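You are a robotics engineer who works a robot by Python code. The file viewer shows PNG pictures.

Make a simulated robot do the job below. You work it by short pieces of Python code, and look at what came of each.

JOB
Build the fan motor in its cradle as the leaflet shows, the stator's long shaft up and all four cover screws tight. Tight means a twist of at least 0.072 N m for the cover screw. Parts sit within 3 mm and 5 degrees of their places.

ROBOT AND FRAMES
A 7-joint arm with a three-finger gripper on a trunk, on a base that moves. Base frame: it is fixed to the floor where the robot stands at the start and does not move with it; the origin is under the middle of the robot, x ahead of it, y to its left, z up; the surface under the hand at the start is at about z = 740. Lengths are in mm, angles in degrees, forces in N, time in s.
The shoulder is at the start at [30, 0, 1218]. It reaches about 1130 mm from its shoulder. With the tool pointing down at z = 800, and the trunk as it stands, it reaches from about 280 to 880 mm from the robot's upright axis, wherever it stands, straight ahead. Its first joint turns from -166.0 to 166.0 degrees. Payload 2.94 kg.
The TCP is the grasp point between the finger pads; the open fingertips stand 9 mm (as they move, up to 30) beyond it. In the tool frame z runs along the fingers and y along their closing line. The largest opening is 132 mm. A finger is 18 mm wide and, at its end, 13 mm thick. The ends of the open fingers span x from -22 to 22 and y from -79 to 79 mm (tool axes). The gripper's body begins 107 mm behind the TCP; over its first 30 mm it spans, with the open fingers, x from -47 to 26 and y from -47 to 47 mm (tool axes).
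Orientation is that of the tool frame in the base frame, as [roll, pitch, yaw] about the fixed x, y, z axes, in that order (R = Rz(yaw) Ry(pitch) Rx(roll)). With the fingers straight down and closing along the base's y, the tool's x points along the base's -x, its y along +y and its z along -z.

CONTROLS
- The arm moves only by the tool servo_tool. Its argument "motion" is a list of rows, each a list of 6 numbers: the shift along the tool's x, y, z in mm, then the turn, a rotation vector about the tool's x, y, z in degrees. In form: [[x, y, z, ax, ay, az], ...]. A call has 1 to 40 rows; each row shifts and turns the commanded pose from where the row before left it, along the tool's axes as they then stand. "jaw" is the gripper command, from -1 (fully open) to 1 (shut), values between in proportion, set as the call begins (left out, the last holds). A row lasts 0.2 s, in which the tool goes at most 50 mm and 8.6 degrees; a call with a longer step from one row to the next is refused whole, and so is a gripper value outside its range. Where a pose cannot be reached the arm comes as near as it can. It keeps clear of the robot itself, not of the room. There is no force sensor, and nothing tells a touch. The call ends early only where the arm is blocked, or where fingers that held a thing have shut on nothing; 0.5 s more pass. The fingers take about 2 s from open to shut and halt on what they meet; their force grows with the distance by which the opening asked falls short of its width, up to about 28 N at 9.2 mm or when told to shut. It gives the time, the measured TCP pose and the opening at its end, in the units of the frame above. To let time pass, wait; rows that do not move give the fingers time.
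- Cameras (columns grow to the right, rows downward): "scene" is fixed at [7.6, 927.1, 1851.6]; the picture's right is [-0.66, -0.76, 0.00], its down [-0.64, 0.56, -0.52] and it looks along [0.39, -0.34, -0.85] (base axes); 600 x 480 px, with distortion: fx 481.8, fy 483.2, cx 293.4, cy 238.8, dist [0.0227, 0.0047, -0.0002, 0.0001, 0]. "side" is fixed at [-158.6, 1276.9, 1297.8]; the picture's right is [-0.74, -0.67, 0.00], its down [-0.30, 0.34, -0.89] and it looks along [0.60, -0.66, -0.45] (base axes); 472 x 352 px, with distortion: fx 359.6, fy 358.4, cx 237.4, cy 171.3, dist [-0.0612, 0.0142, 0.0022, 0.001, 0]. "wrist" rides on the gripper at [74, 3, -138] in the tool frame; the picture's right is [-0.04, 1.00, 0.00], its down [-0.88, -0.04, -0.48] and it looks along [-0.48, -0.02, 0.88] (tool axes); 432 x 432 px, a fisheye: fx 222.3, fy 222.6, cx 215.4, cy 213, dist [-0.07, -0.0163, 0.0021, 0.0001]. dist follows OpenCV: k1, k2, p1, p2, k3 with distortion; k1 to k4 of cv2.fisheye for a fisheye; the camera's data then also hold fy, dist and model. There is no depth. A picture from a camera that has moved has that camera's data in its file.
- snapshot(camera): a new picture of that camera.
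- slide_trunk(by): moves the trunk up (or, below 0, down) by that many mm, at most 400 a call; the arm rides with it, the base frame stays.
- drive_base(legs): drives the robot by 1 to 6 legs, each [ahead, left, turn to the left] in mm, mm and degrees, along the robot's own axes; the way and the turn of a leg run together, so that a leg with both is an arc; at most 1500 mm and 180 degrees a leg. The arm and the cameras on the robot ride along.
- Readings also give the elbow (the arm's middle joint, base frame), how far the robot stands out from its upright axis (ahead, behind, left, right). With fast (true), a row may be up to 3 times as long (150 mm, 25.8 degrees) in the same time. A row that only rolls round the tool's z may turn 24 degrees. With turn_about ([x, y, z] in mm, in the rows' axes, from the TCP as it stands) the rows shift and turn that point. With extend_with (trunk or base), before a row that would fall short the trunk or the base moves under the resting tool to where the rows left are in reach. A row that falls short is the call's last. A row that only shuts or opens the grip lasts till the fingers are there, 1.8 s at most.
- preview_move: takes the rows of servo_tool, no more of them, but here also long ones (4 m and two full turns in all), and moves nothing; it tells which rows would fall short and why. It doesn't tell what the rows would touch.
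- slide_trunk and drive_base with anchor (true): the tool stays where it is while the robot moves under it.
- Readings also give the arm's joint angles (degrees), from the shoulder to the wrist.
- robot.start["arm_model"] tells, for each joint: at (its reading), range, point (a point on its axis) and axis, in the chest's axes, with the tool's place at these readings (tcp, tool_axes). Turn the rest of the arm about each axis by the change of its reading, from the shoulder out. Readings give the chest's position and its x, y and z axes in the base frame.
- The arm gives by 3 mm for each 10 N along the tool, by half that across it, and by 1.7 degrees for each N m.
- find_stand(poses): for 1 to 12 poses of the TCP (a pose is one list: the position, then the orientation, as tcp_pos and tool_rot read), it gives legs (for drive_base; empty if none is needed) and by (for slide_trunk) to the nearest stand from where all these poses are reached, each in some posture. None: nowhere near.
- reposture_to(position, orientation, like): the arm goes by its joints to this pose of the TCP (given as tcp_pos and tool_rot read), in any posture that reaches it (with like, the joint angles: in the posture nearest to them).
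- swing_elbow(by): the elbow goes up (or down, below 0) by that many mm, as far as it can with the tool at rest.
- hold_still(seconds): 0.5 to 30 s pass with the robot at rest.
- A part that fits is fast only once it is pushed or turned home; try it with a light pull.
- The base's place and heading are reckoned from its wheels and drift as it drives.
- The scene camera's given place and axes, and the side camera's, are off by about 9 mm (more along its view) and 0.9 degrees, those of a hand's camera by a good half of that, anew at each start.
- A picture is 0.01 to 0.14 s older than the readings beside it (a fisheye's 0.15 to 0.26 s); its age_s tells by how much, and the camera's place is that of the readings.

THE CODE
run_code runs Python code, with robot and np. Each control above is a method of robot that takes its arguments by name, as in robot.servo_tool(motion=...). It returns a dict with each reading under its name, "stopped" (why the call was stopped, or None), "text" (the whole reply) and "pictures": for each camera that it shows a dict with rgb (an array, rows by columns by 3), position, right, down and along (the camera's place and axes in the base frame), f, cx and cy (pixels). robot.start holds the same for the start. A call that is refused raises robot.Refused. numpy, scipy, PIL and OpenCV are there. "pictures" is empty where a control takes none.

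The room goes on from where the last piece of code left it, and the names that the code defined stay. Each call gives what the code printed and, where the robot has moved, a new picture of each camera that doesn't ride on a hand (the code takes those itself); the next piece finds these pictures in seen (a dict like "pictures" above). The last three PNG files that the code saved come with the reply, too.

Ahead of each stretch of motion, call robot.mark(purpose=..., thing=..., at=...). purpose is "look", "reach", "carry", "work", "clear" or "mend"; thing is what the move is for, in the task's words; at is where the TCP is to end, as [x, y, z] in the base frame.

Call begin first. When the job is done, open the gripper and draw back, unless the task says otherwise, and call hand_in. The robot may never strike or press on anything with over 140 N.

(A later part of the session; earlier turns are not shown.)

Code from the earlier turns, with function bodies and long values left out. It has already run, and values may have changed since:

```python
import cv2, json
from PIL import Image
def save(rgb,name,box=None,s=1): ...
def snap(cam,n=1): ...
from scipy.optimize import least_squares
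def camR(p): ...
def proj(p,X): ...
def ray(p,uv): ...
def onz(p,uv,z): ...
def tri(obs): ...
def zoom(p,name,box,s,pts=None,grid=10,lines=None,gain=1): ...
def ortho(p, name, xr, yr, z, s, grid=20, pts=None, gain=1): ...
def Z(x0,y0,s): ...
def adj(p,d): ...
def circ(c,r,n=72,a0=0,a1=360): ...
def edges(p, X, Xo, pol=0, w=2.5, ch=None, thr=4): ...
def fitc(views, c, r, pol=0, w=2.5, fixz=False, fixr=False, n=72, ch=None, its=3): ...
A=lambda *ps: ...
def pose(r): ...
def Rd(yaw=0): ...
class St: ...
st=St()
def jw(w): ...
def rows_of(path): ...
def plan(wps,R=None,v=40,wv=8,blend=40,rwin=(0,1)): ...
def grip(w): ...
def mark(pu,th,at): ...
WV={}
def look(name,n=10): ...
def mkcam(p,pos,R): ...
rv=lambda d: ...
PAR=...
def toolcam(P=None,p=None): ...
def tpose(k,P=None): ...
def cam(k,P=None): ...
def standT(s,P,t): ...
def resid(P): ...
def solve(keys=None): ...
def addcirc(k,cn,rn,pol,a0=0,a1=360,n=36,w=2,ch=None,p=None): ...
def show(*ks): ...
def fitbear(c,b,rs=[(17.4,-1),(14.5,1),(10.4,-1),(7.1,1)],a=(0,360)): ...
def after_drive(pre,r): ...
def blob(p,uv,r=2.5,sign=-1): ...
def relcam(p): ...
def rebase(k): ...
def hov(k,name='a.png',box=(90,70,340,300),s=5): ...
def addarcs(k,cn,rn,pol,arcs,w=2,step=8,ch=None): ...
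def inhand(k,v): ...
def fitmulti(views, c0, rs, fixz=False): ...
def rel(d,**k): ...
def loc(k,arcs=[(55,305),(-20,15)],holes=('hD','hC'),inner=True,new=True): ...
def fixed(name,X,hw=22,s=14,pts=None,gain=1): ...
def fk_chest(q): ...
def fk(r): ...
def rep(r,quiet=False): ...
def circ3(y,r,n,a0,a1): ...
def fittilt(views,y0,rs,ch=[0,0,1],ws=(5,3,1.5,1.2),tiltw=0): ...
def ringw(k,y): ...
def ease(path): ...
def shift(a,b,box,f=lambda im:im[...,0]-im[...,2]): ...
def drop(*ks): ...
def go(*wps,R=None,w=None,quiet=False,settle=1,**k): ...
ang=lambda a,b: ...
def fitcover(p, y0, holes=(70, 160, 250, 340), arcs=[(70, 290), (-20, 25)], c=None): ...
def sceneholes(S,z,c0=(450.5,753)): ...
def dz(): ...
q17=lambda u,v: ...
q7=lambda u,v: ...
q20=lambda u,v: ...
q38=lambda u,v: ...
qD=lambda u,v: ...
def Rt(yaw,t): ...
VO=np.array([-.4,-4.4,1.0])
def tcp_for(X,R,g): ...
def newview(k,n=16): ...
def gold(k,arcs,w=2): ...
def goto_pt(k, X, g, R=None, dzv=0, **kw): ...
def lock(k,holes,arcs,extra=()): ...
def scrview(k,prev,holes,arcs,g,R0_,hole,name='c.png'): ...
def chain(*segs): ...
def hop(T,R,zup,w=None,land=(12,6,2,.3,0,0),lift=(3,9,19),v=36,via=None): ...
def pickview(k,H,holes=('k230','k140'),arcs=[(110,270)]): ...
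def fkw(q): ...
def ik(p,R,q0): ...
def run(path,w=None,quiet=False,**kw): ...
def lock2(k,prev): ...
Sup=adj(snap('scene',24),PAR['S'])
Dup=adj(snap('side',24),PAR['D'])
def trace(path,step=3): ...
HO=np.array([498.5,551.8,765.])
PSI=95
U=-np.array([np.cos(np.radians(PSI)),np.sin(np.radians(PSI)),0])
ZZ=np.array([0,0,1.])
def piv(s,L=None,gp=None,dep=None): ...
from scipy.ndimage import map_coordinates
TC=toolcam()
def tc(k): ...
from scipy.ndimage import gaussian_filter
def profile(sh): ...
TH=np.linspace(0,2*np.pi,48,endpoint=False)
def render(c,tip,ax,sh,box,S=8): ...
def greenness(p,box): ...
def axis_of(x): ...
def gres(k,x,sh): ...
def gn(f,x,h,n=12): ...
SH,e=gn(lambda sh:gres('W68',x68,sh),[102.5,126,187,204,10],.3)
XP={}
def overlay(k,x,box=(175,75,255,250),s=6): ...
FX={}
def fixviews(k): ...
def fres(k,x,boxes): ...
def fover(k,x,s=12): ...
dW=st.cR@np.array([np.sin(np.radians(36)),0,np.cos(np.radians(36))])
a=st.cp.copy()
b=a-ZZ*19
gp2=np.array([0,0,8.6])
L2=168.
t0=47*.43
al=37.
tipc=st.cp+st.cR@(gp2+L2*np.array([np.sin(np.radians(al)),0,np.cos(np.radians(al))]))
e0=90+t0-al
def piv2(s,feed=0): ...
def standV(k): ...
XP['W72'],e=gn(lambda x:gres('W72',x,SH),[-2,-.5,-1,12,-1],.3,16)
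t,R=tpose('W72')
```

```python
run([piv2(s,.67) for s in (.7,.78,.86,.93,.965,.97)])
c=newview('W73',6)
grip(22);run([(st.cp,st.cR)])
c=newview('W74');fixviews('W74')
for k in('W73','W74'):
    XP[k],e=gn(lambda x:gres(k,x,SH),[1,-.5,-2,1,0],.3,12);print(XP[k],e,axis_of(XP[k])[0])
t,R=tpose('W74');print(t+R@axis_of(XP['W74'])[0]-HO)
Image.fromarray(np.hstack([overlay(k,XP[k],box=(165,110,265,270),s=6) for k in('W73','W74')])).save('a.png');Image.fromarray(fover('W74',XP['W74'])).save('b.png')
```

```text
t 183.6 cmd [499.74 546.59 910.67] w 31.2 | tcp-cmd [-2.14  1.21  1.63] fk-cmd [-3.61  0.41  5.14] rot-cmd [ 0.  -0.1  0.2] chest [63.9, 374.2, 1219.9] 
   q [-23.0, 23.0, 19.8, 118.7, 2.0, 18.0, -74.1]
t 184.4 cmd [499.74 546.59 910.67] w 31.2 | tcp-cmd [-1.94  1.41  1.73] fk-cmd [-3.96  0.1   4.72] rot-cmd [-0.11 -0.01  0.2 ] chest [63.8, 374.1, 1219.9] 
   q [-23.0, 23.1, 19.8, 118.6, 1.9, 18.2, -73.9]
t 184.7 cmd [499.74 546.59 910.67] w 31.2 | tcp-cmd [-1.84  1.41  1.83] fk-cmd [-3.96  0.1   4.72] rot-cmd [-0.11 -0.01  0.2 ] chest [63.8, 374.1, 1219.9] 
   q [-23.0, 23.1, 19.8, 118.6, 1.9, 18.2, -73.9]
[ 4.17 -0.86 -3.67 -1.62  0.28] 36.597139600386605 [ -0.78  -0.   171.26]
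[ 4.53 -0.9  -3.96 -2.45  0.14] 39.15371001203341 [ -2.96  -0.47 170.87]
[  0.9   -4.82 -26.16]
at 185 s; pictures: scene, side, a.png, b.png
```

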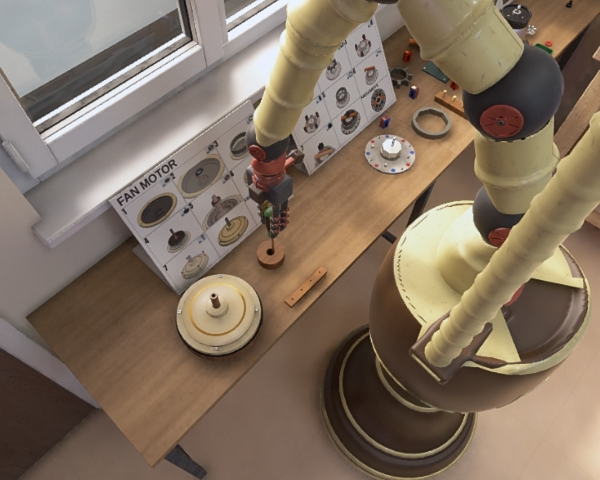

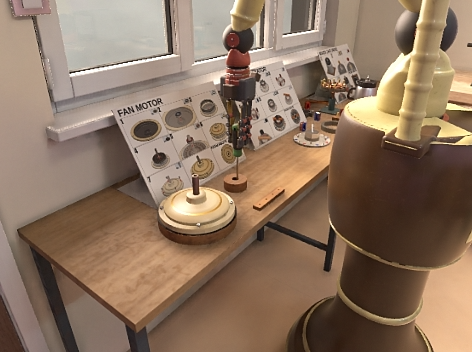

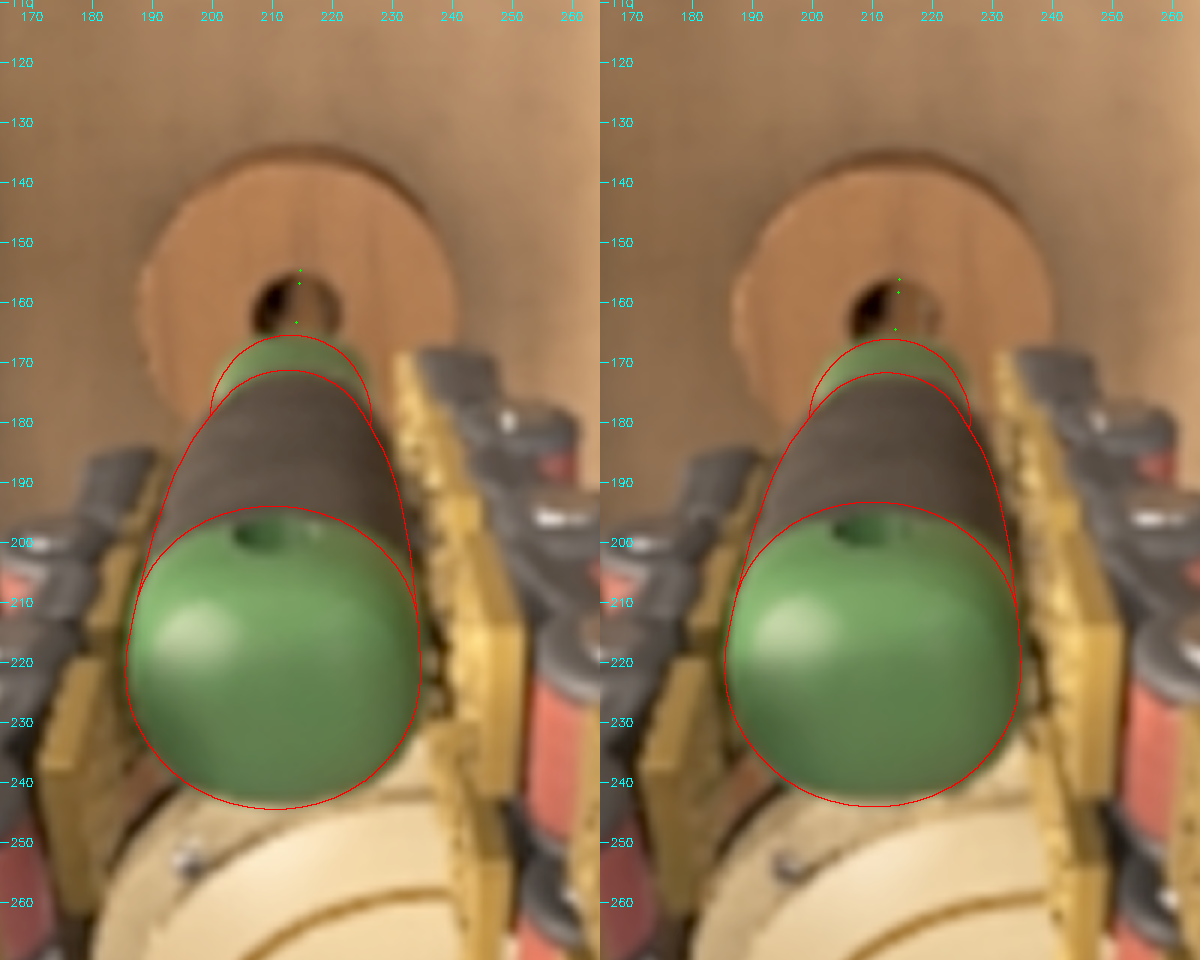

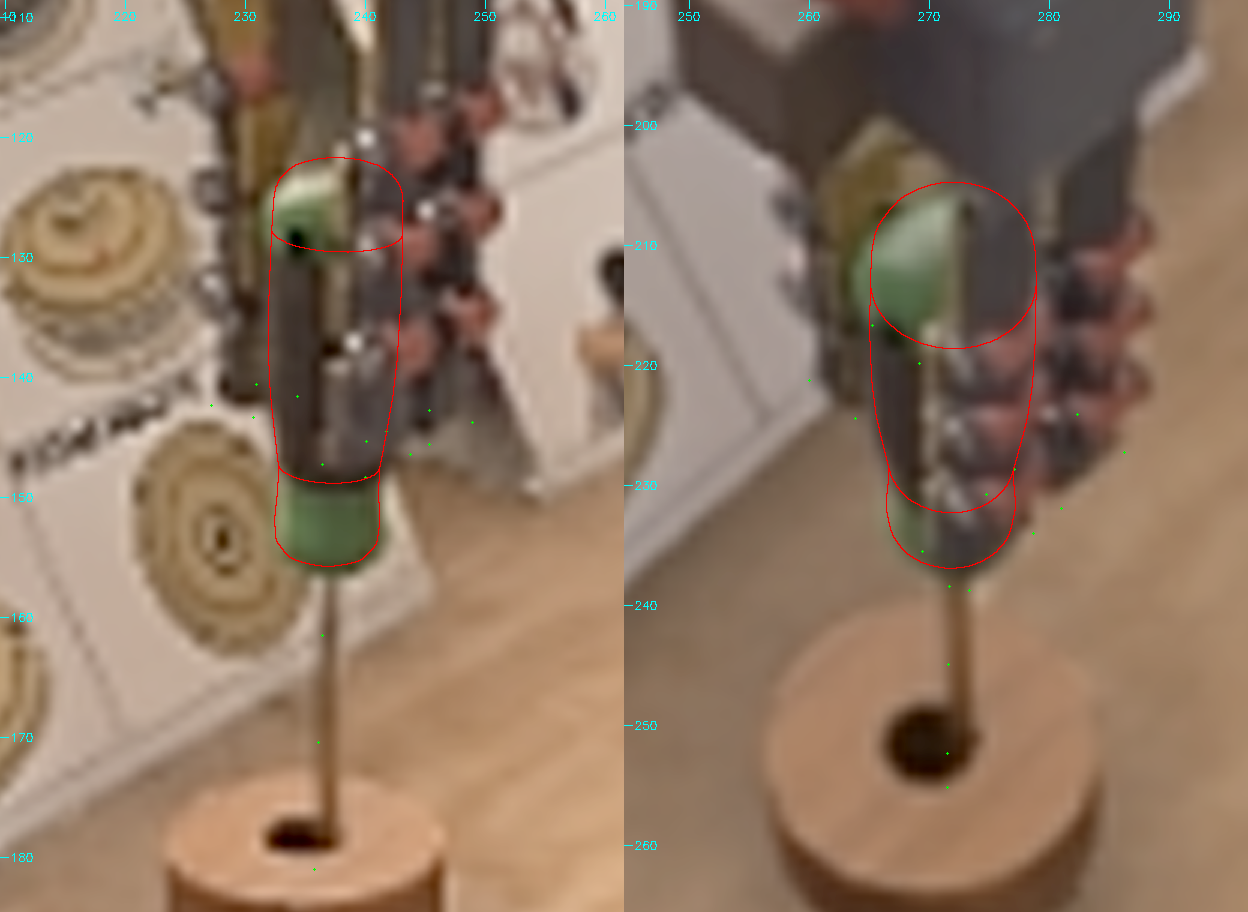

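```python
def lum(p): return p['rgb'].astype(float).mean(2)
def edgefit(c,C,r,angs,w=2.5,sign=1,img=None):
    img=lum(c) if img is None else img;out=[]
    for a in np.radians(angs):
        e=np.array([np.cos(a),np.sin(a),0]);ds=np.arange(-w,w,.05);uv=proj(c,C+(r+ds)[:,None]*e)
        v=map_coordinates(img,uv.T[::-1],order=3);g=sign*np.gradient(gaussian_filter(v,6));out.append(C+(r+ds[g.argmax()])*e)
    out=np.array(out);f=least_squares(lambda x:np.hypot(*(out[:,:2]-x[:2]).T)-x[2],[C[0],C[1],r],loss='soft_l1',f_scale=.2);return f.x,np.std(f.fun)
for nm,p in(('S',Sup),('D',Dup)): print(nm,edgefit(p,HO,8.5,np.arange(0,360,15),4))
for k in('W70','W71','W72','W73','W74'): print(k,edgefit(cam(k),HO,33.5,np.arange(200,350,5),3.5,-1))
def shaftline(p,ref,A,B,n=14,hw=9):
    # lateral place of the shaft (mm along the picture's right) between points A and B, against a picture without it
    d=lum(ref)*np.median(lum(p)/np.maximum(lum(ref),1))-lum(p);rt=np.array(p['right']);out=[]
    for f in np.linspace(0,1,n):
        X=A+(B-A)*f;ds=np.arange(-hw,hw,.1);v=map_coordinates(d,proj(p,X+ds[:,None]*rt).T[::-1],order=3);v=v-np.linspace(v[:10].mean(),v[-10:].mean(),len(v))
        v=np.clip(abs(v)-.35*abs(v).max(),0,None);out.append((ds*v).sum()/v.sum())
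    return np.array(out)
t,R=tpose('W74')
for p,ref in zip(FX['W74'],(Dup,Sup)): print(p['right'],shaftline(p,ref,t+R@[0,0,135],t+R@[0,0,90],8))
print(t,R)
Image.fromarray(np.hstack([zoom(WV['W74'],None,(195,145,235,185),15,gain=1.5,pts=proj(TC,[[0,0,z] for z in(100,130,170)])),zoom(FX['W74'][1],None,(250,225,290,265),15,pts=proj(FX['W74'][1],[t+R@[0,0,z] for z in(50,75,100,130,170)]))])).save('a.png')
```

```text
S (array([498.39, 551.74,   9.82]), np.float64(0.18659006405779485))
D (array([499.04, 551.55,  10.11]), np.float64(0.6084840394039011))
W70 (array([499.05, 550.63,  35.36]), np.float64(0.18711516754927654))
W71 (array([498.52, 551.38,  36.07]), np.float64(1.1638999227106603))
W72 (array([496.17, 556.1 ,  36.82]), np.float64(1.6457206500825892))
W73 (array([498.65, 551.17,  35.91]), np.float64(2.0379543814518355))
W74 (array([499.24, 550.28,  34.98]), np.float64(1.3835839929965223))
[-0.74 -0.67  0.  ] [1.73 1.   1.17 1.01 1.03 0.92 1.01 1.54]
[-0.67 -0.74  0.01] [1.27 1.29 1.39 1.41 1.41 1.42 1.27 1.4 ]
[499.34 542.19 911.67] [[ 0.09 -1.   -0.  ]
 [-1.   -0.09  0.01]
 [-0.01  0.   -1.  ]]
at 185 s; pictures: a.png
```

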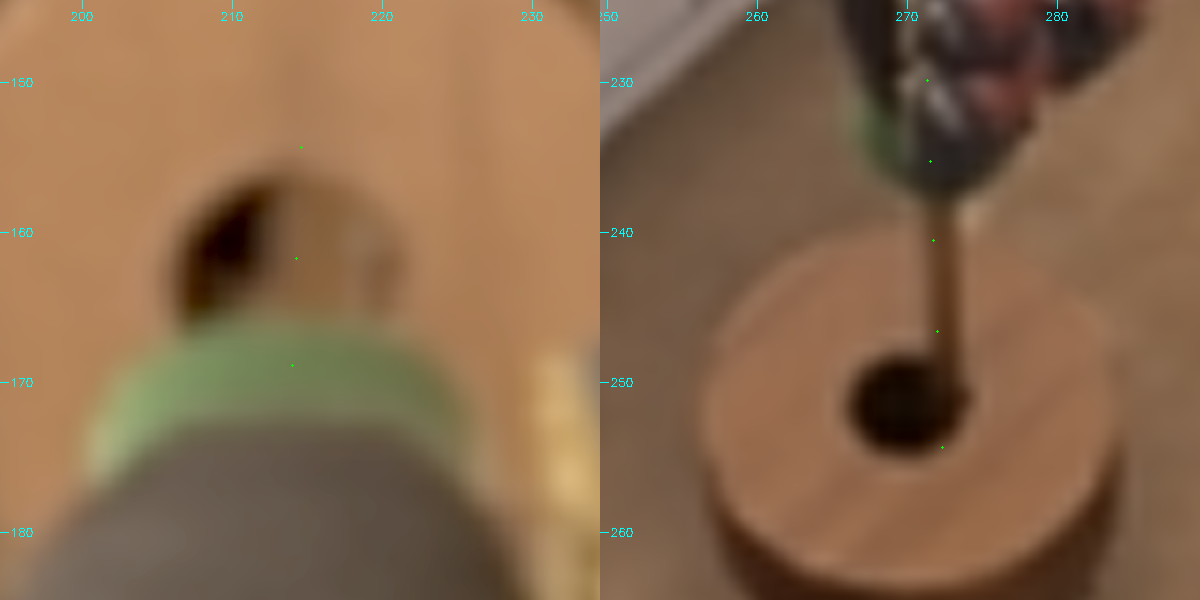

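```python
LT=173.;K={n:PAR['X_k%d'%n].copy() for n in(50,140,230,320)};print(K)
TH0=np.r_[K[230][:2]-VO[:2],800+LT-VO[2]]
mark('carry','screwdriver',TH0)
a=st.cp.copy();a2=a-U*1.5
path=chain([(a2+[0,0,z],st.cR) for z in (2,9,22,40)],([np.r_[a2[:2],985],np.r_[TH0[:2],995],TH0+[0,0,3]],Rd(95),dict(v=34,blend=25)),[(TH0,Rd(95))]*3)
run(path)
c=newview('W75');fixviews('W75');t,R=tpose('W75')
zoom(c,'a.png',(0,0,432,432),2.5,grid=20,pts=proj(c,[np.r_[K[n][:2],789] for n in K]))
fixed('b.png',K[230]+[0,0,25],hw=20,s=18,pts=[t+R@[0,0,z] for z in(100,130,159,173)]+[np.r_[K[230][:2],789]])
zoom(c,'c.png',(195,135,235,175),20,grid=10,pts=proj(c,[np.r_[K[230][:2],789],t+R@[0,0,173]]))
```

```text
{50: array([509.01, 822.82, 781.  ]), 140: array([380.88, 811.61, 781.  ]), 230: array([392.09, 683.48, 781.  ]), 320: array([520.22, 694.69, 781.  ])}
t 188.0 cmd [392.49 687.88 972.  ] w 31.2 | tcp-cmd [-3.09  2.12  2.7 ] fk-cmd [-5.03 -1.38  4.96] rot-cmd [-0.12  0.19  0.4 ] chest [61.9, 374.7, 1220.1] 
   q [-46.4, 15.6, 18.0, 120.9, 0.2, 25.3, -48.9]
at 188 s; pictures: scene, side, a.png, b.png, c.png
```

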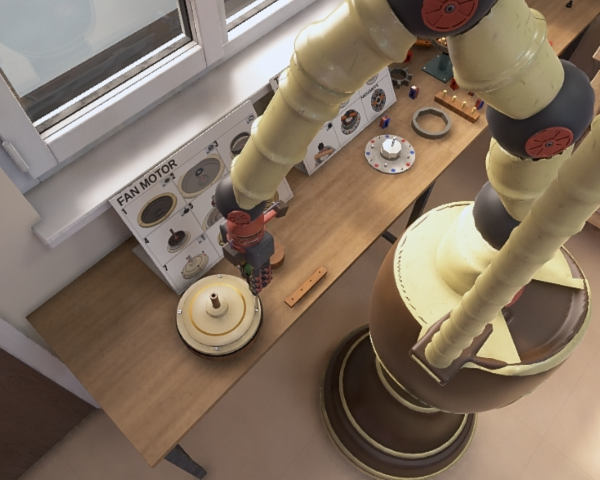

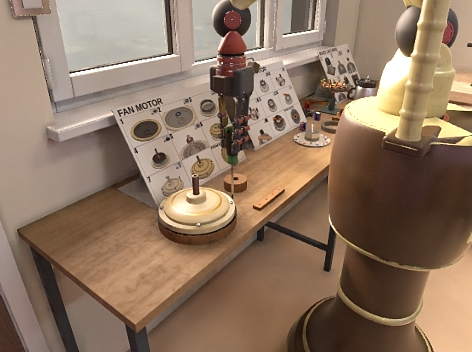

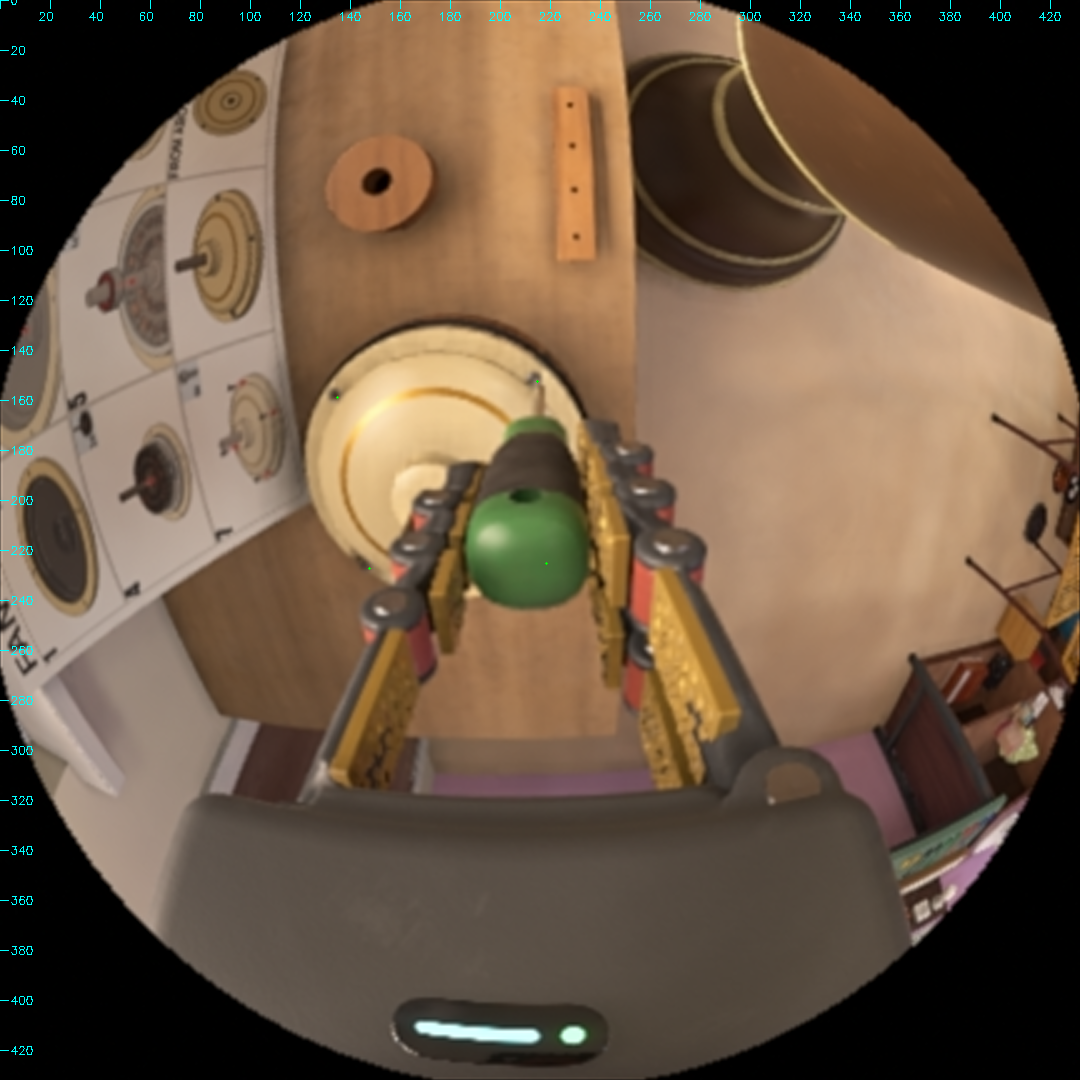

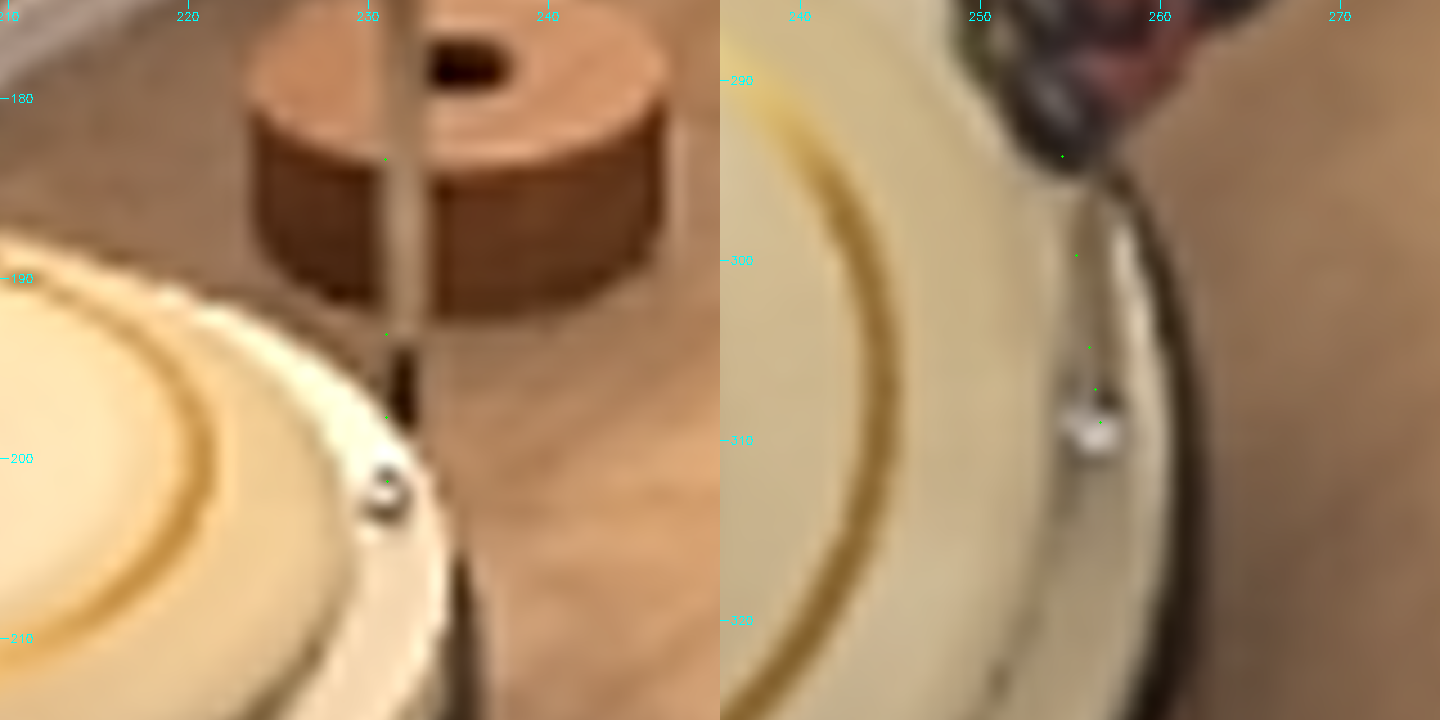

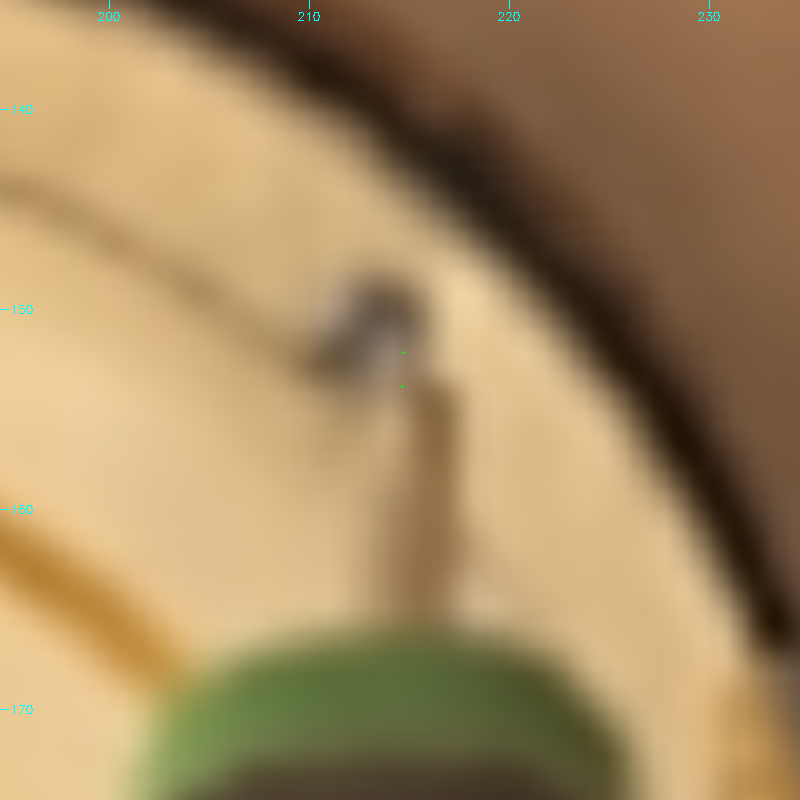

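```python
mark('work','cover screw',TH0-[0,0,14])
YAW=95.
def roll(to,n=None):
    global YAW
    n=n or int(np.ceil(abs(to-YAW)/23.9));ys=np.linspace(YAW,to,n+1)[1:]
    run([(st.cp,Rd(y)) for y in ys]+[(st.cp,Rd(to))]);YAW=to
RR={'W75':st.r}
for k,y in(('W76',150),('W77',205)):
    roll(y);newview(k);fixviews(k);RR[k]=st.r
ks=['W75','W76','W77']
Image.fromarray(np.hstack([zoom(WV[k],None,(200,138,230,172),18,grid=10,pts=proj(TC,[[0,0,175],[0,0,184]])) for k in ks])).save('a.png')
Image.fromarray(np.hstack([zoom(FX[k][0],None,(220,150,245,210),16,grid=10) for k in ks])).save('b.png')
for k in ks:
    t,R=tpose(k);print(k,shaftline(FX[k][0],Dup,t+R@[0,0,171],t+R@[0,0,164],3),shaftline(FX[k][0],Dup,t+R@[0,0,152],t+R@[0,0,138],4))
```

```text
t 189.1 cmd [392.49 687.88 972.  ] w 31.2 | tcp-cmd [-1.59  2.12  2.1 ] fk-cmd [-4.4  -0.64  5.65] rot-cmd [-0.17  0.1  -0.2 ] chest [62.2, 374.8, 1220.1] 
   q [-46.4, 15.1, 18.8, 120.3, 0.3, 25.6, -103.7]
t 190.3 cmd [392.49 687.88 972.  ] w 31.2 | tcp-cmd [-1.79  2.52  1.9 ] fk-cmd [-4.54 -0.71  5.13] rot-cmd [-0.18 -0.08 -0.1 ] chest [62.1, 374.6, 1220.1] 
   q [-46.5, 14.7, 19.7, 119.7, 0.0, 25.8, -158.3]
W75 [2.56 2.32 2.44] [3.15 3.08 2.87 2.87]
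W76 [3.77 3.56 3.46] [3.14 2.89 2.98 3.1 ]
W77 [3.5  3.34 3.35] [3.05 2.85 2.7  2.57]
at 190 s; pictures: scene, side, a.png, b.png
```

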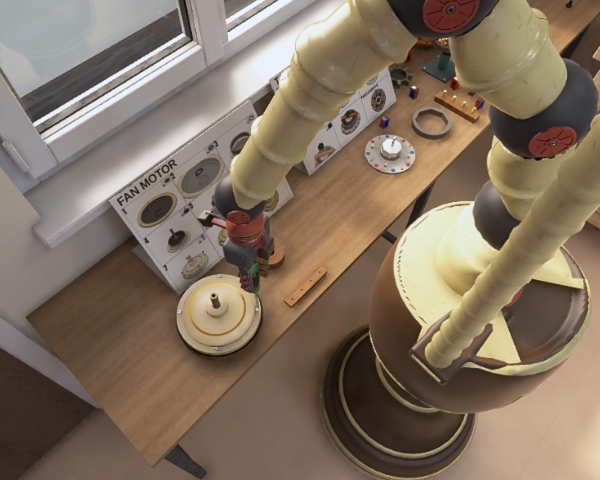

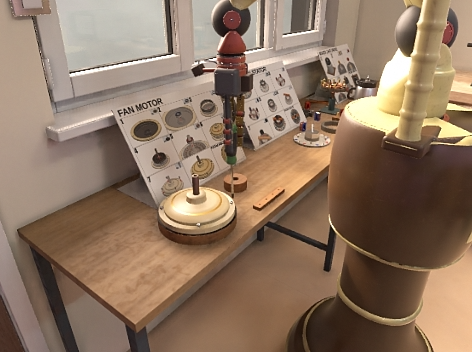

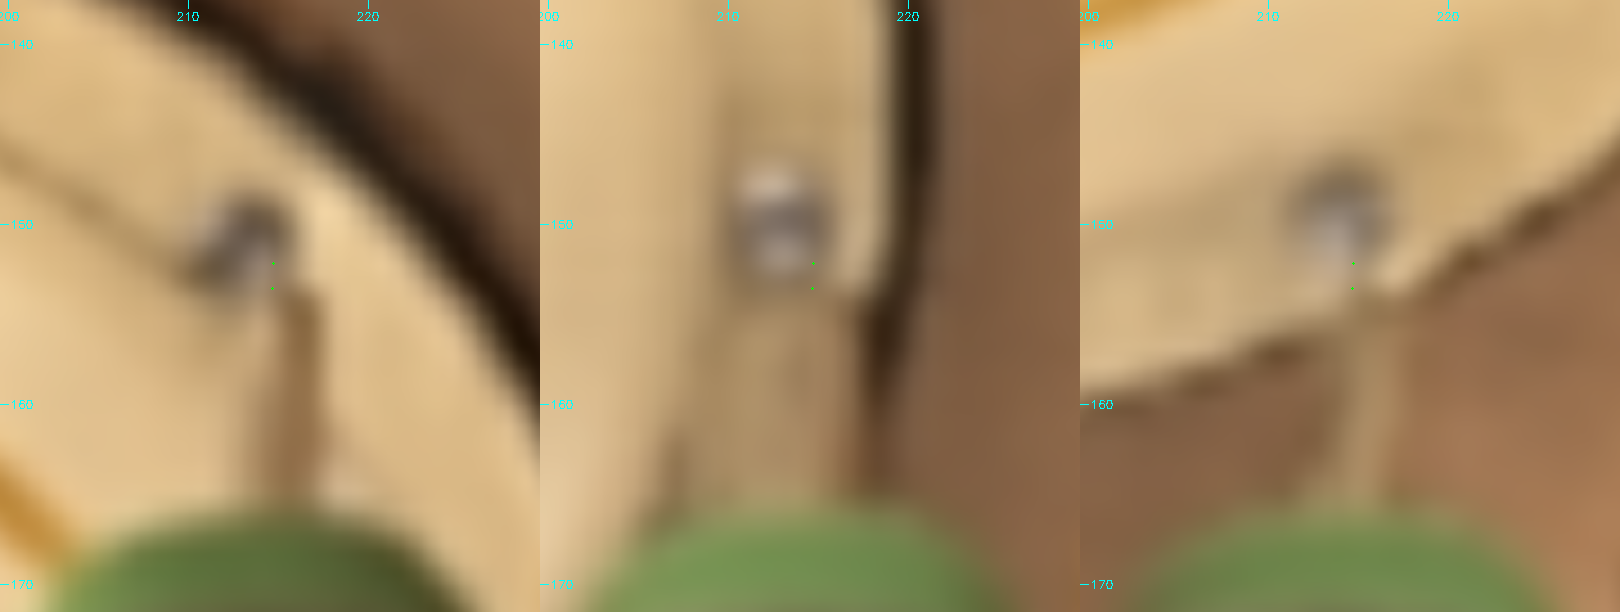

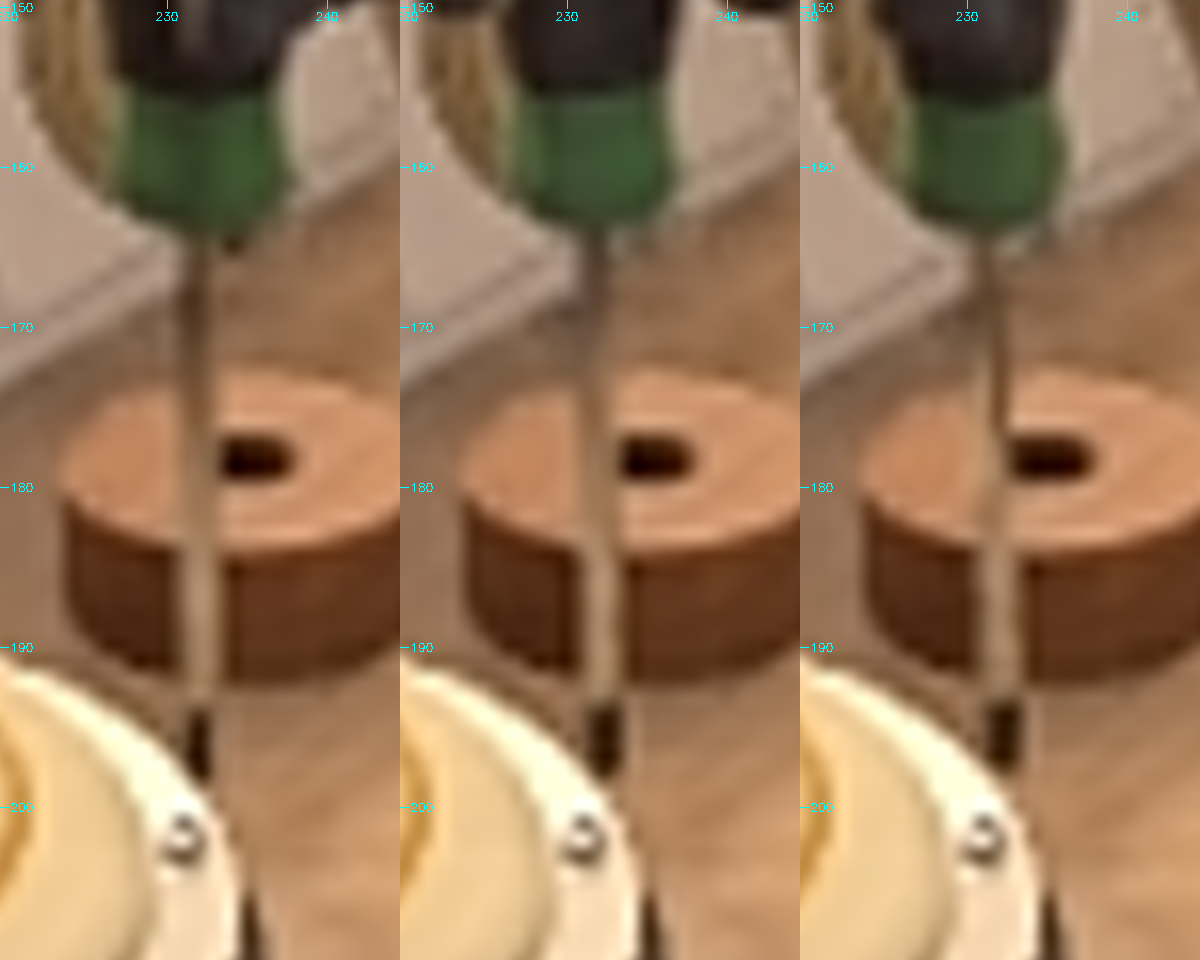

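```python
def tplane(uv,z): return onz(TC,np.array(uv,float),z)
gt=tplane([215.9,154.3],175);print('tip in tool',gt)
A=[];b=[]
for k,uv in zip(ks,([213.2,151.3],[212.8,150.1],[213.9,149.8])):
    s=tplane(uv,185.5);R=WV[k]['cR'];d=R@(gt-s);print(k,'screw in tool',s,'tip-screw',d,'side',d@Dup['right'],'axis-screw',-R@s)
    A.append(np.c_[np.eye(2),R[:2,:2]]);b.append(d[:2])
print(np.linalg.lstsq(np.vstack(A),np.concatenate(b),rcond=None)[:2])
print({k:v for k,v in PAR.items() if not k.startswith(('V_','X_'))});print(PAR['X_ce'],PAR['X_g1'],PAR['X_g2'])
```

```text
tip in tool [ -1.29   1.82 175.  ]
W75 screw in tool [  1.04  -2.2  185.5 ] tip-screw [-4.2   1.97 10.5 ] side 1.84797007076363 axis-screw [ -2.28   0.84 185.5 ]
W76 screw in tool [  2.96  -2.71 185.5 ] tip-screw [-5.95 -1.8  10.5 ] side 5.663613038250556 axis-screw [ -3.92  -0.87 185.5 ]
W77 screw in tool [  3.36  -1.04 185.5 ] tip-screw [-3.01 -4.56 10.5 ] side 5.31829836822684 axis-screw [ -2.61  -2.36 185.5 ]
(array([-1.45, -0.91, -3.18,  2.72]), array([0.28]))
{'S': array([-0.12, -6.46,  6.26, -0.55,  1.04,  0.67]), 'D': array([ 1.22,  2.95,  6.05, -0.2 ,  0.26, -0.08]), 'he': array([ 3.19, -0.74, -6.35, -0.72, -0.39, -0.25]), 'pad': array([8.85, 0.51]), 'L_W0': array([8.99]), 'L_W1': array([31.1]), 'zt': array([739.41]), 'c0': array([-1.27,  0.14,  0.14]), 'R_ro': array([80.06]), 'R_ri': array([69.37]), 'R_b1': array([17.31]), 'R_b2': array([14.57]), 'R_b3': array([10.36]), 'R_b4': array([7.13]), 'c1': array([-0.12,  2.33,  0.97]), 'B1': array([ 0.48, -6.46,  0.04]), 'R_fo': array([99.49]), 'R_fi': array([80.69]), 'R_so': array([22.81]), 'R_si': array([18.37]), 'R_li': array([74.]), 'R_co': array([98.83]), 'R_g1': array([61.08]), 'R_g2': array([65.92])}
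[450.7  753.15 781.  ] [450.74 753.3  799.19] [450.85 753.25 798.  ]
at 190 s; pictures: none, as the robot has not moved
```

```python
HM=np.zeros((432,432),np.uint8)
cv2.fillPoly(HM,[np.array([[200,166],[228,165],[249,166],[264,178],[273,197],[286,215],[300,270],[340,305],[431,330],[431,431],[0,431],[0,330],[115,312],[141,240],[152,215],[162,196],[178,183],[193,183]])],1)
HM=cv2.dilate(HM,np.ones((7,7),np.uint8));yy_,xx_=np.mgrid[:432,:432];HM[np.hypot(xx_-215,yy_-215)>205]=1
def vis(c,P):
    uv=np.round(proj(c,P)).astype(int);ok=(uv>=0).all(1)&(uv<432).all(1);uv=np.clip(uv,0,431);return ok&(HM[uv[:,1],uv[:,0]]==0)
MC=PAR['X_ce']
def hubhide(c,P):
    h=np.zeros(len(P),bool)
    for z,r in((805,30),(821,29),(840,13),(857,13),(874,13)):
        Q=P+(c['position']-P)*((z-P[:,2])/(c['position'][2]-P[:,2]))[:,None];h|=np.hypot(*(Q[:,:2]-MC[:2]).T)<r
    return h
def wfit(k):
    key='V_'+k;x=PAR[key].copy();x0=np.r_[VO,0,0,0]
    for w in(3,1.5,1.2):
        PAR[key]=x;c=cam(k);E=[]
        for C,r,pol,ch,kind in((PAR['X_g1'],PAR['R_g1'][0],-1,[0,0,1],0),(PAR['X_g2'],PAR['R_g2'][0],1,[0,0,1],0),(MC,PAR['R_co'][0],-1,None,1)):
            P=circ(C,r,90);Q=circ(C,r+1,90)
            if kind: # the near side shows the rim's lower edge
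                near=((c['position']-P)*(Q-P)).sum(1)>0;P[near,2]-=RIMH;Q[near,2]-=RIMH
            ok=vis(c,P)&~hubhide(c,P)
            if ok.sum()>3:
                e=edges(c,P[ok],Q[ok],pol,w,ch);E.append((P[ok][e[2]],e[0][e[2]],e[1][e[2]],(Q-P)[ok][e[2]],kind,pol))
        def f(y):
            PAR[key]=y[:6];c=cam(k)
            return np.r_[np.concatenate([((proj(c,P+n*(y[7] if kind else pol*y[6]))-u)*nn).sum(1) for P,u,nn,n,kind,pol in E])/.25,(y[:3]-x0[:3])/3,y[3:6]/.25,y[6:]/.5]
        o=least_squares(f,np.r_[x,0,0],loss='soft_l1');x=o.x[:6]
    PAR[key]=x;return o.x,np.median(abs(o.fun))*.25,len(o.fun)
RIMH=8
for k in ks:
    print(k,wfit(k));t,R=tpose(k);print('   screw in tool',R.T@(np.r_[K[230][:2],788]-t))
Image.fromarray(np.hstack([ortho(cam(k),None,(K[230][0]-16,K[230][0]+16),(K[230][1]-16,K[230][1]+16),788,16,grid=0,pts=np.vstack([circ(K[230],4.5,16),K[230]])) for k in ks])).save('a.png')
```

```text
W75 (array([-3.46, -3.42, -1.14,  0.36, -0.09, -0.44, -0.06,  0.44]), np.float64(0.11993683443658346), 123)
   screw in tool [  2.35  -2.6  182.86]
W76 (array([ 0.94, -8.76,  0.87,  0.26,  0.24,  0.26, -0.01,  0.5 ]), np.float64(0.09934303300128566), 235)
   screw in tool [ -2.23  -2.8  184.89]
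W77 (array([-1.57, -5.09,  0.98, -0.31,  0.2 ,  0.  , -0.05,  0.13]), np.float64(0.08122275901494566), 260)
   screw in tool [  2.37  -0.76 184.96]
at 190 s; pictures: a.png
```

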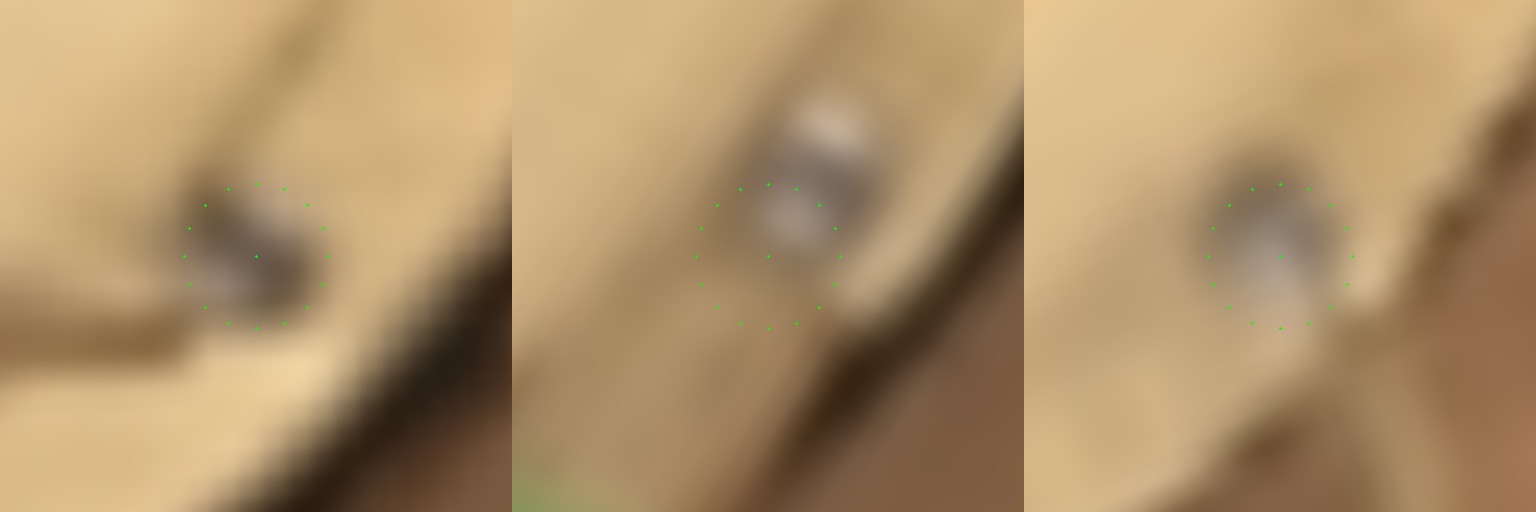

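```python
Image.fromarray(np.hstack([ortho(cam(k),None,(330,570),(500,870),788,2.2,grid=0,pts=np.vstack([circ(K[n],4.5,8) for n in K])) for k in ks[1:]])).save('a.png')
zoom(cam('W76'),'b.png',(60,0,360,300),3.5,pts=proj(cam('W76'),np.vstack([[np.r_[K[n][:2],788] for n in K],HO,np.r_[MC[:2],873.8],circ(MC,98.8,60),circ(PAR['X_g1'],61,40)])))
```

```text
at 190 s; pictures: a.png, b.png
```

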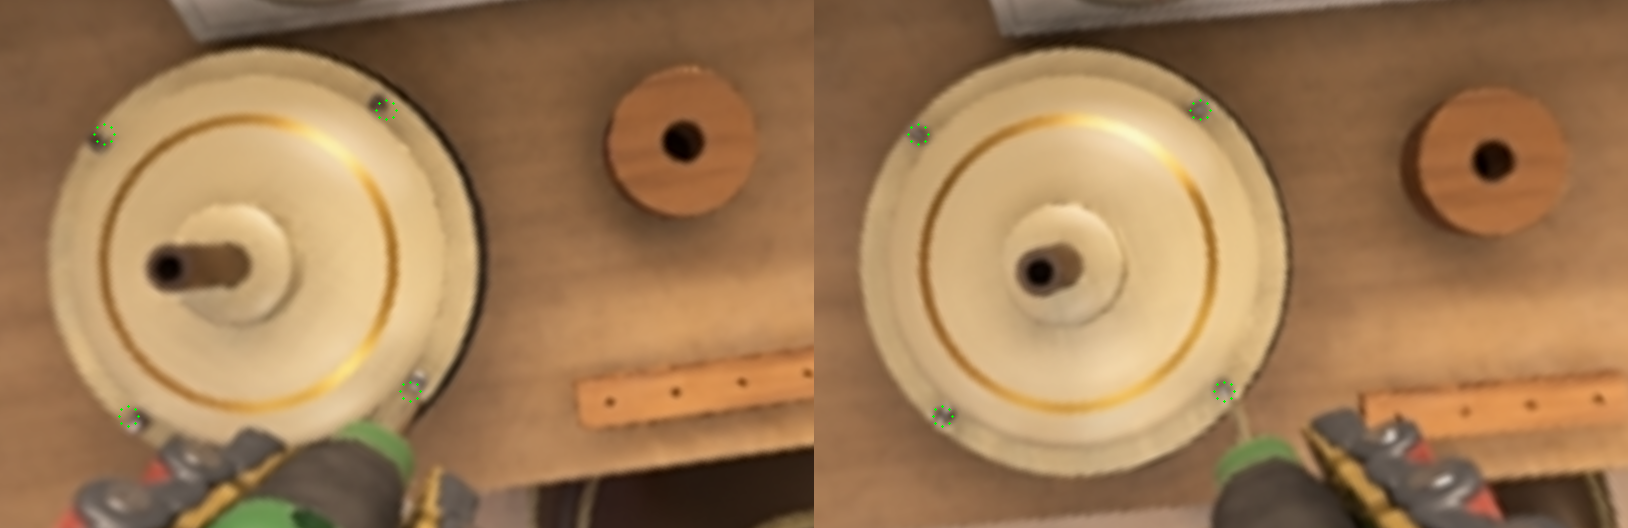

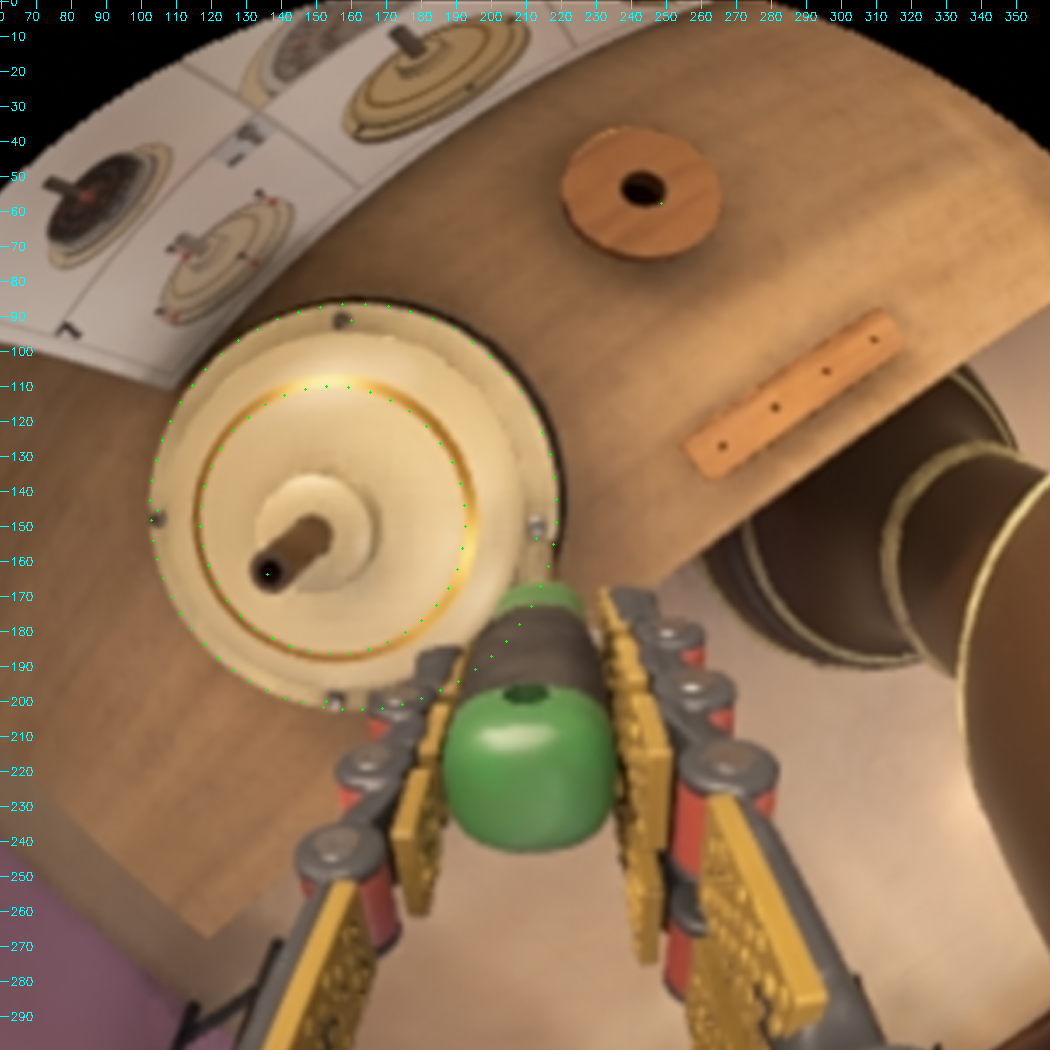

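```python
MK=[(np.array([498.4,551.8,767.]),7.5),(np.r_[450.7,753.1,873.8],4.2),(PAR['X_e4'],3),(PAR['X_e3'],3)]
def wfit(k,zs=None):
    key='V_'+k;x=np.r_[VO,0,0,0];x0=x.copy()
    for w in(4,2,1.2):
        PAR[key]=x;c=cam(k);E=[];M=[]
        for X,r in MK+[(np.r_[K[n][:2],ZH[n]-1.5],4) for n in K if np.hypot(*(K[n]-WV[k]['cp'])[:2])>30]:
            if vis(c,circ(X,9,6)).all() and (X[2]>850 or not hubhide(c,circ(X,6,4)).any()) and (w<4 or r>3): M.append((X,blob(WV[k],proj(c,X),r),.6 if r==4 else .3))
        for C,r,pol,ch,kind in((PAR['X_g1'],PAR['R_g1'][0],-1,[0,0,1],0),(PAR['X_g2'],PAR['R_g2'][0],1,[0,0,1],0),(MC,PAR['R_co'][0],-1,None,1)):
            P=circ(C,r,60);Q=circ(C,r+1,60)
            if kind:
                near=((c['position']-P)*(Q-P)).sum(1)>0;P[near,2]-=RIMH;Q[near,2]-=RIMH
            ok=vis(c,P)&~hubhide(c,P)
            if ok.sum()>3:
                e=edges(c,P[ok],Q[ok],pol,w,ch);E.append((P[ok][e[2]],e[0][e[2]],e[1][e[2]],(Q-P)[ok][e[2]],kind,pol))
        def f(y):
            PAR[key]=y[:6];c=cam(k)
            return np.concatenate([((proj(c,P+n*(y[7] if kind else pol*y[6]))-u)*nn).sum(1)/.3 for P,u,nn,n,kind,pol in E]+[(proj(c,X)-u)/s for X,u,s in M]+[(y[:3]-x0[:3])/3,y[3:6]/[.25,.25,2],y[6:]/.3])
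        o=least_squares(f,np.r_[x,0,0],loss='soft_l1');x=o.x[:6]
    PAR[key]=x;c=cam(k);st.mres=[np.round(proj(c,X)-u,1).tolist() for X,u,s in M];return o.x
ZH={n:789. for n in K}
A=[];b=[]
for k,L in zip(ks,(2.6,3.5,3.3)):
    print(k,wfit(k),st.mres);t,R=tpose(k);s=R.T@(np.r_[K[230][:2],788]-t);print('   screw in tool',s,proj(TC,s))
    rt=WV[k]['cR'].T@Dup['right'];A.append(rt[:2]);b.append(L+rt[:2]@s[:2])
print(np.linalg.lstsq(np.array(A),b,rcond=None)[:2])
Image.fromarray(np.hstack([ortho(cam(k),None,(K[230][0]-16,K[230][0]+16),(K[230][1]-16,K[230][1]+16),788,16,grid=0,pts=np.vstack([circ(K[230],4.5,16),K[230]])) for k in ks])).save('a.png')
```

```text
W75 [-2.43 -3.43  0.58  0.04  0.11  0.17 -0.08  0.53] [[-0.3, 0.0], [0.2, -0.2], [0.0, -0.1], [-0.5, 0.3]]
   screw in tool [  1.32  -2.26 184.58] [213.14 151.26]
W76 [-3.01 -4.87  1.42  0.02  0.23 -2.8  -0.02  0.49] [[-0.0, -0.2], [-0.4, 0.4], [0.3, 0.2], [0.2, 0.2], [2.2, 0.3], [-0.1, -0.1]]
   screw in tool [  2.61  -2.12 185.4 ] [213.2  150.32]
W77 [-2.12 -4.41  1.04 -0.42  0.15 -0.27 -0.05  0.07] [[0.1, -0.0], [-0.3, 0.0], [0.7, 2.3], [-0.7, 0.2], [1.1, 0.0]]
   screw in tool [  2.57  -0.33 185.03] [214.39 150.35]
(array([0.11, 1.31]), array([0.73]))
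at 190 s; pictures: a.png
```

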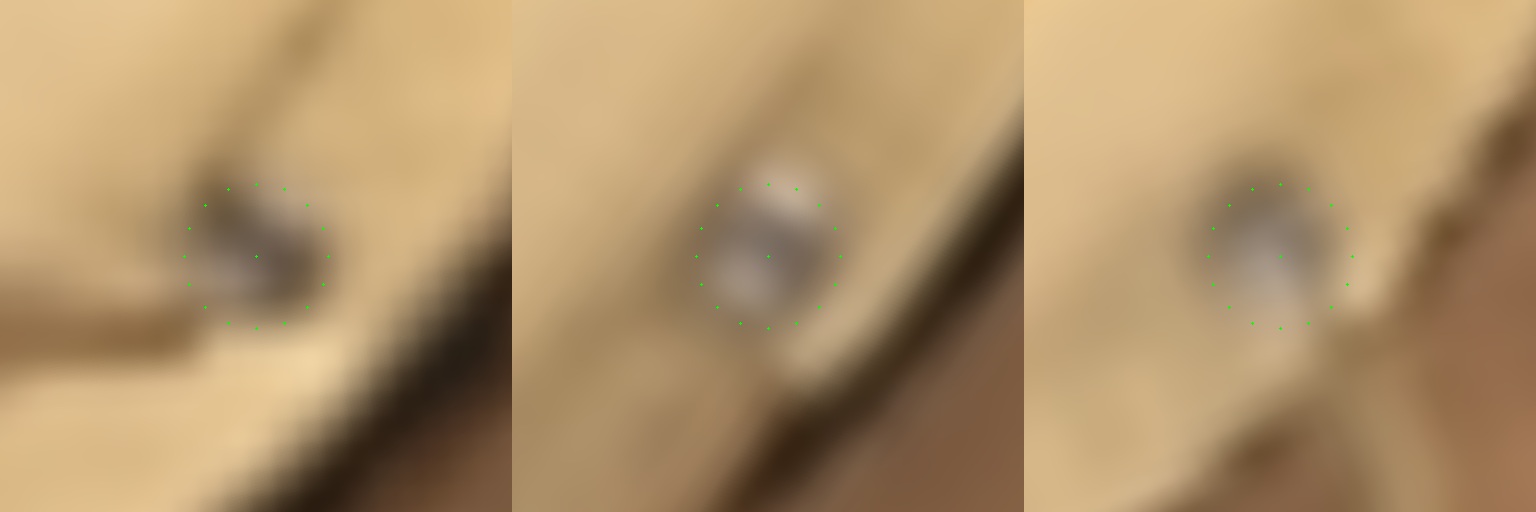

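```python
GT=np.array([0,1.3,175.]);EC=np.array([-1.3,2.,0]);CC={230:TH0[:2]+[1.5,.65]}
def dpose(n,yaw,ztip): R=Rd(yaw);return np.r_[CC[n],ztip+175-1]-R@EC,R
NV=[77]
def check(n,img=True,name='a.png'):
    NV[0]+=1;k='W%d'%NV[0];newview(k,10);fixviews(k);RR[k]=st.r;v=wfit(k);t,R=tpose(k);tip=t+R@GT
    print(k,'V',np.round(v[:6],2),'tip-hole',np.round(tip-K[n],2))
    if img:
        ims=[zoom(WV[k],None,(200,138,230,172),14,grid=10,pts=proj(cam(k),[tip,np.r_[K[n][:2],ZH[n]-1]]))]
        for p,ref in((FX[k][0],Dup),(FX[k][1],Sup)):
            u=np.round(proj(p,K[n])).astype(int);box=(u[0]-6,u[1]-12,u[0]+7,u[1]+5)
            ims+=[zoom(p,None,box,28,pts=proj(p,[K[n]+[0,0,z] for z in(0,3,8,14,20)]))]+([zoom(ref,None,box,28,pts=proj(p,[K[n]+[0,0,z] for z in(0,3,8)]))] if ref is Dup else [])
        Image.fromarray(np.hstack(ims)).save(name)
    return tip-K[n]
run([dpose(230,205,z) for z in(795,792,791,791,791)]);d=check(230)
```

```text
t 191.4 cmd [394.32 690.89 965.  ] w 31.2 | tcp-cmd [-2.62  1.61  1.8 ] fk-cmd [-4.54 -0.59  5.52] rot-cmd [-0.18 -0.08 -0.1 ] chest [62.1, 374.7, 1220.1] 
   q [-46.6, 15.6, 20.0, 119.1, 0.0, 25.1, -158.2]
W78 V [-2.29 -4.18  1.27 -0.4   0.14 -0.22] tip-hole [ 0.05  0.84 10.28]
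at 191 s; pictures: scene, side, a.png
```

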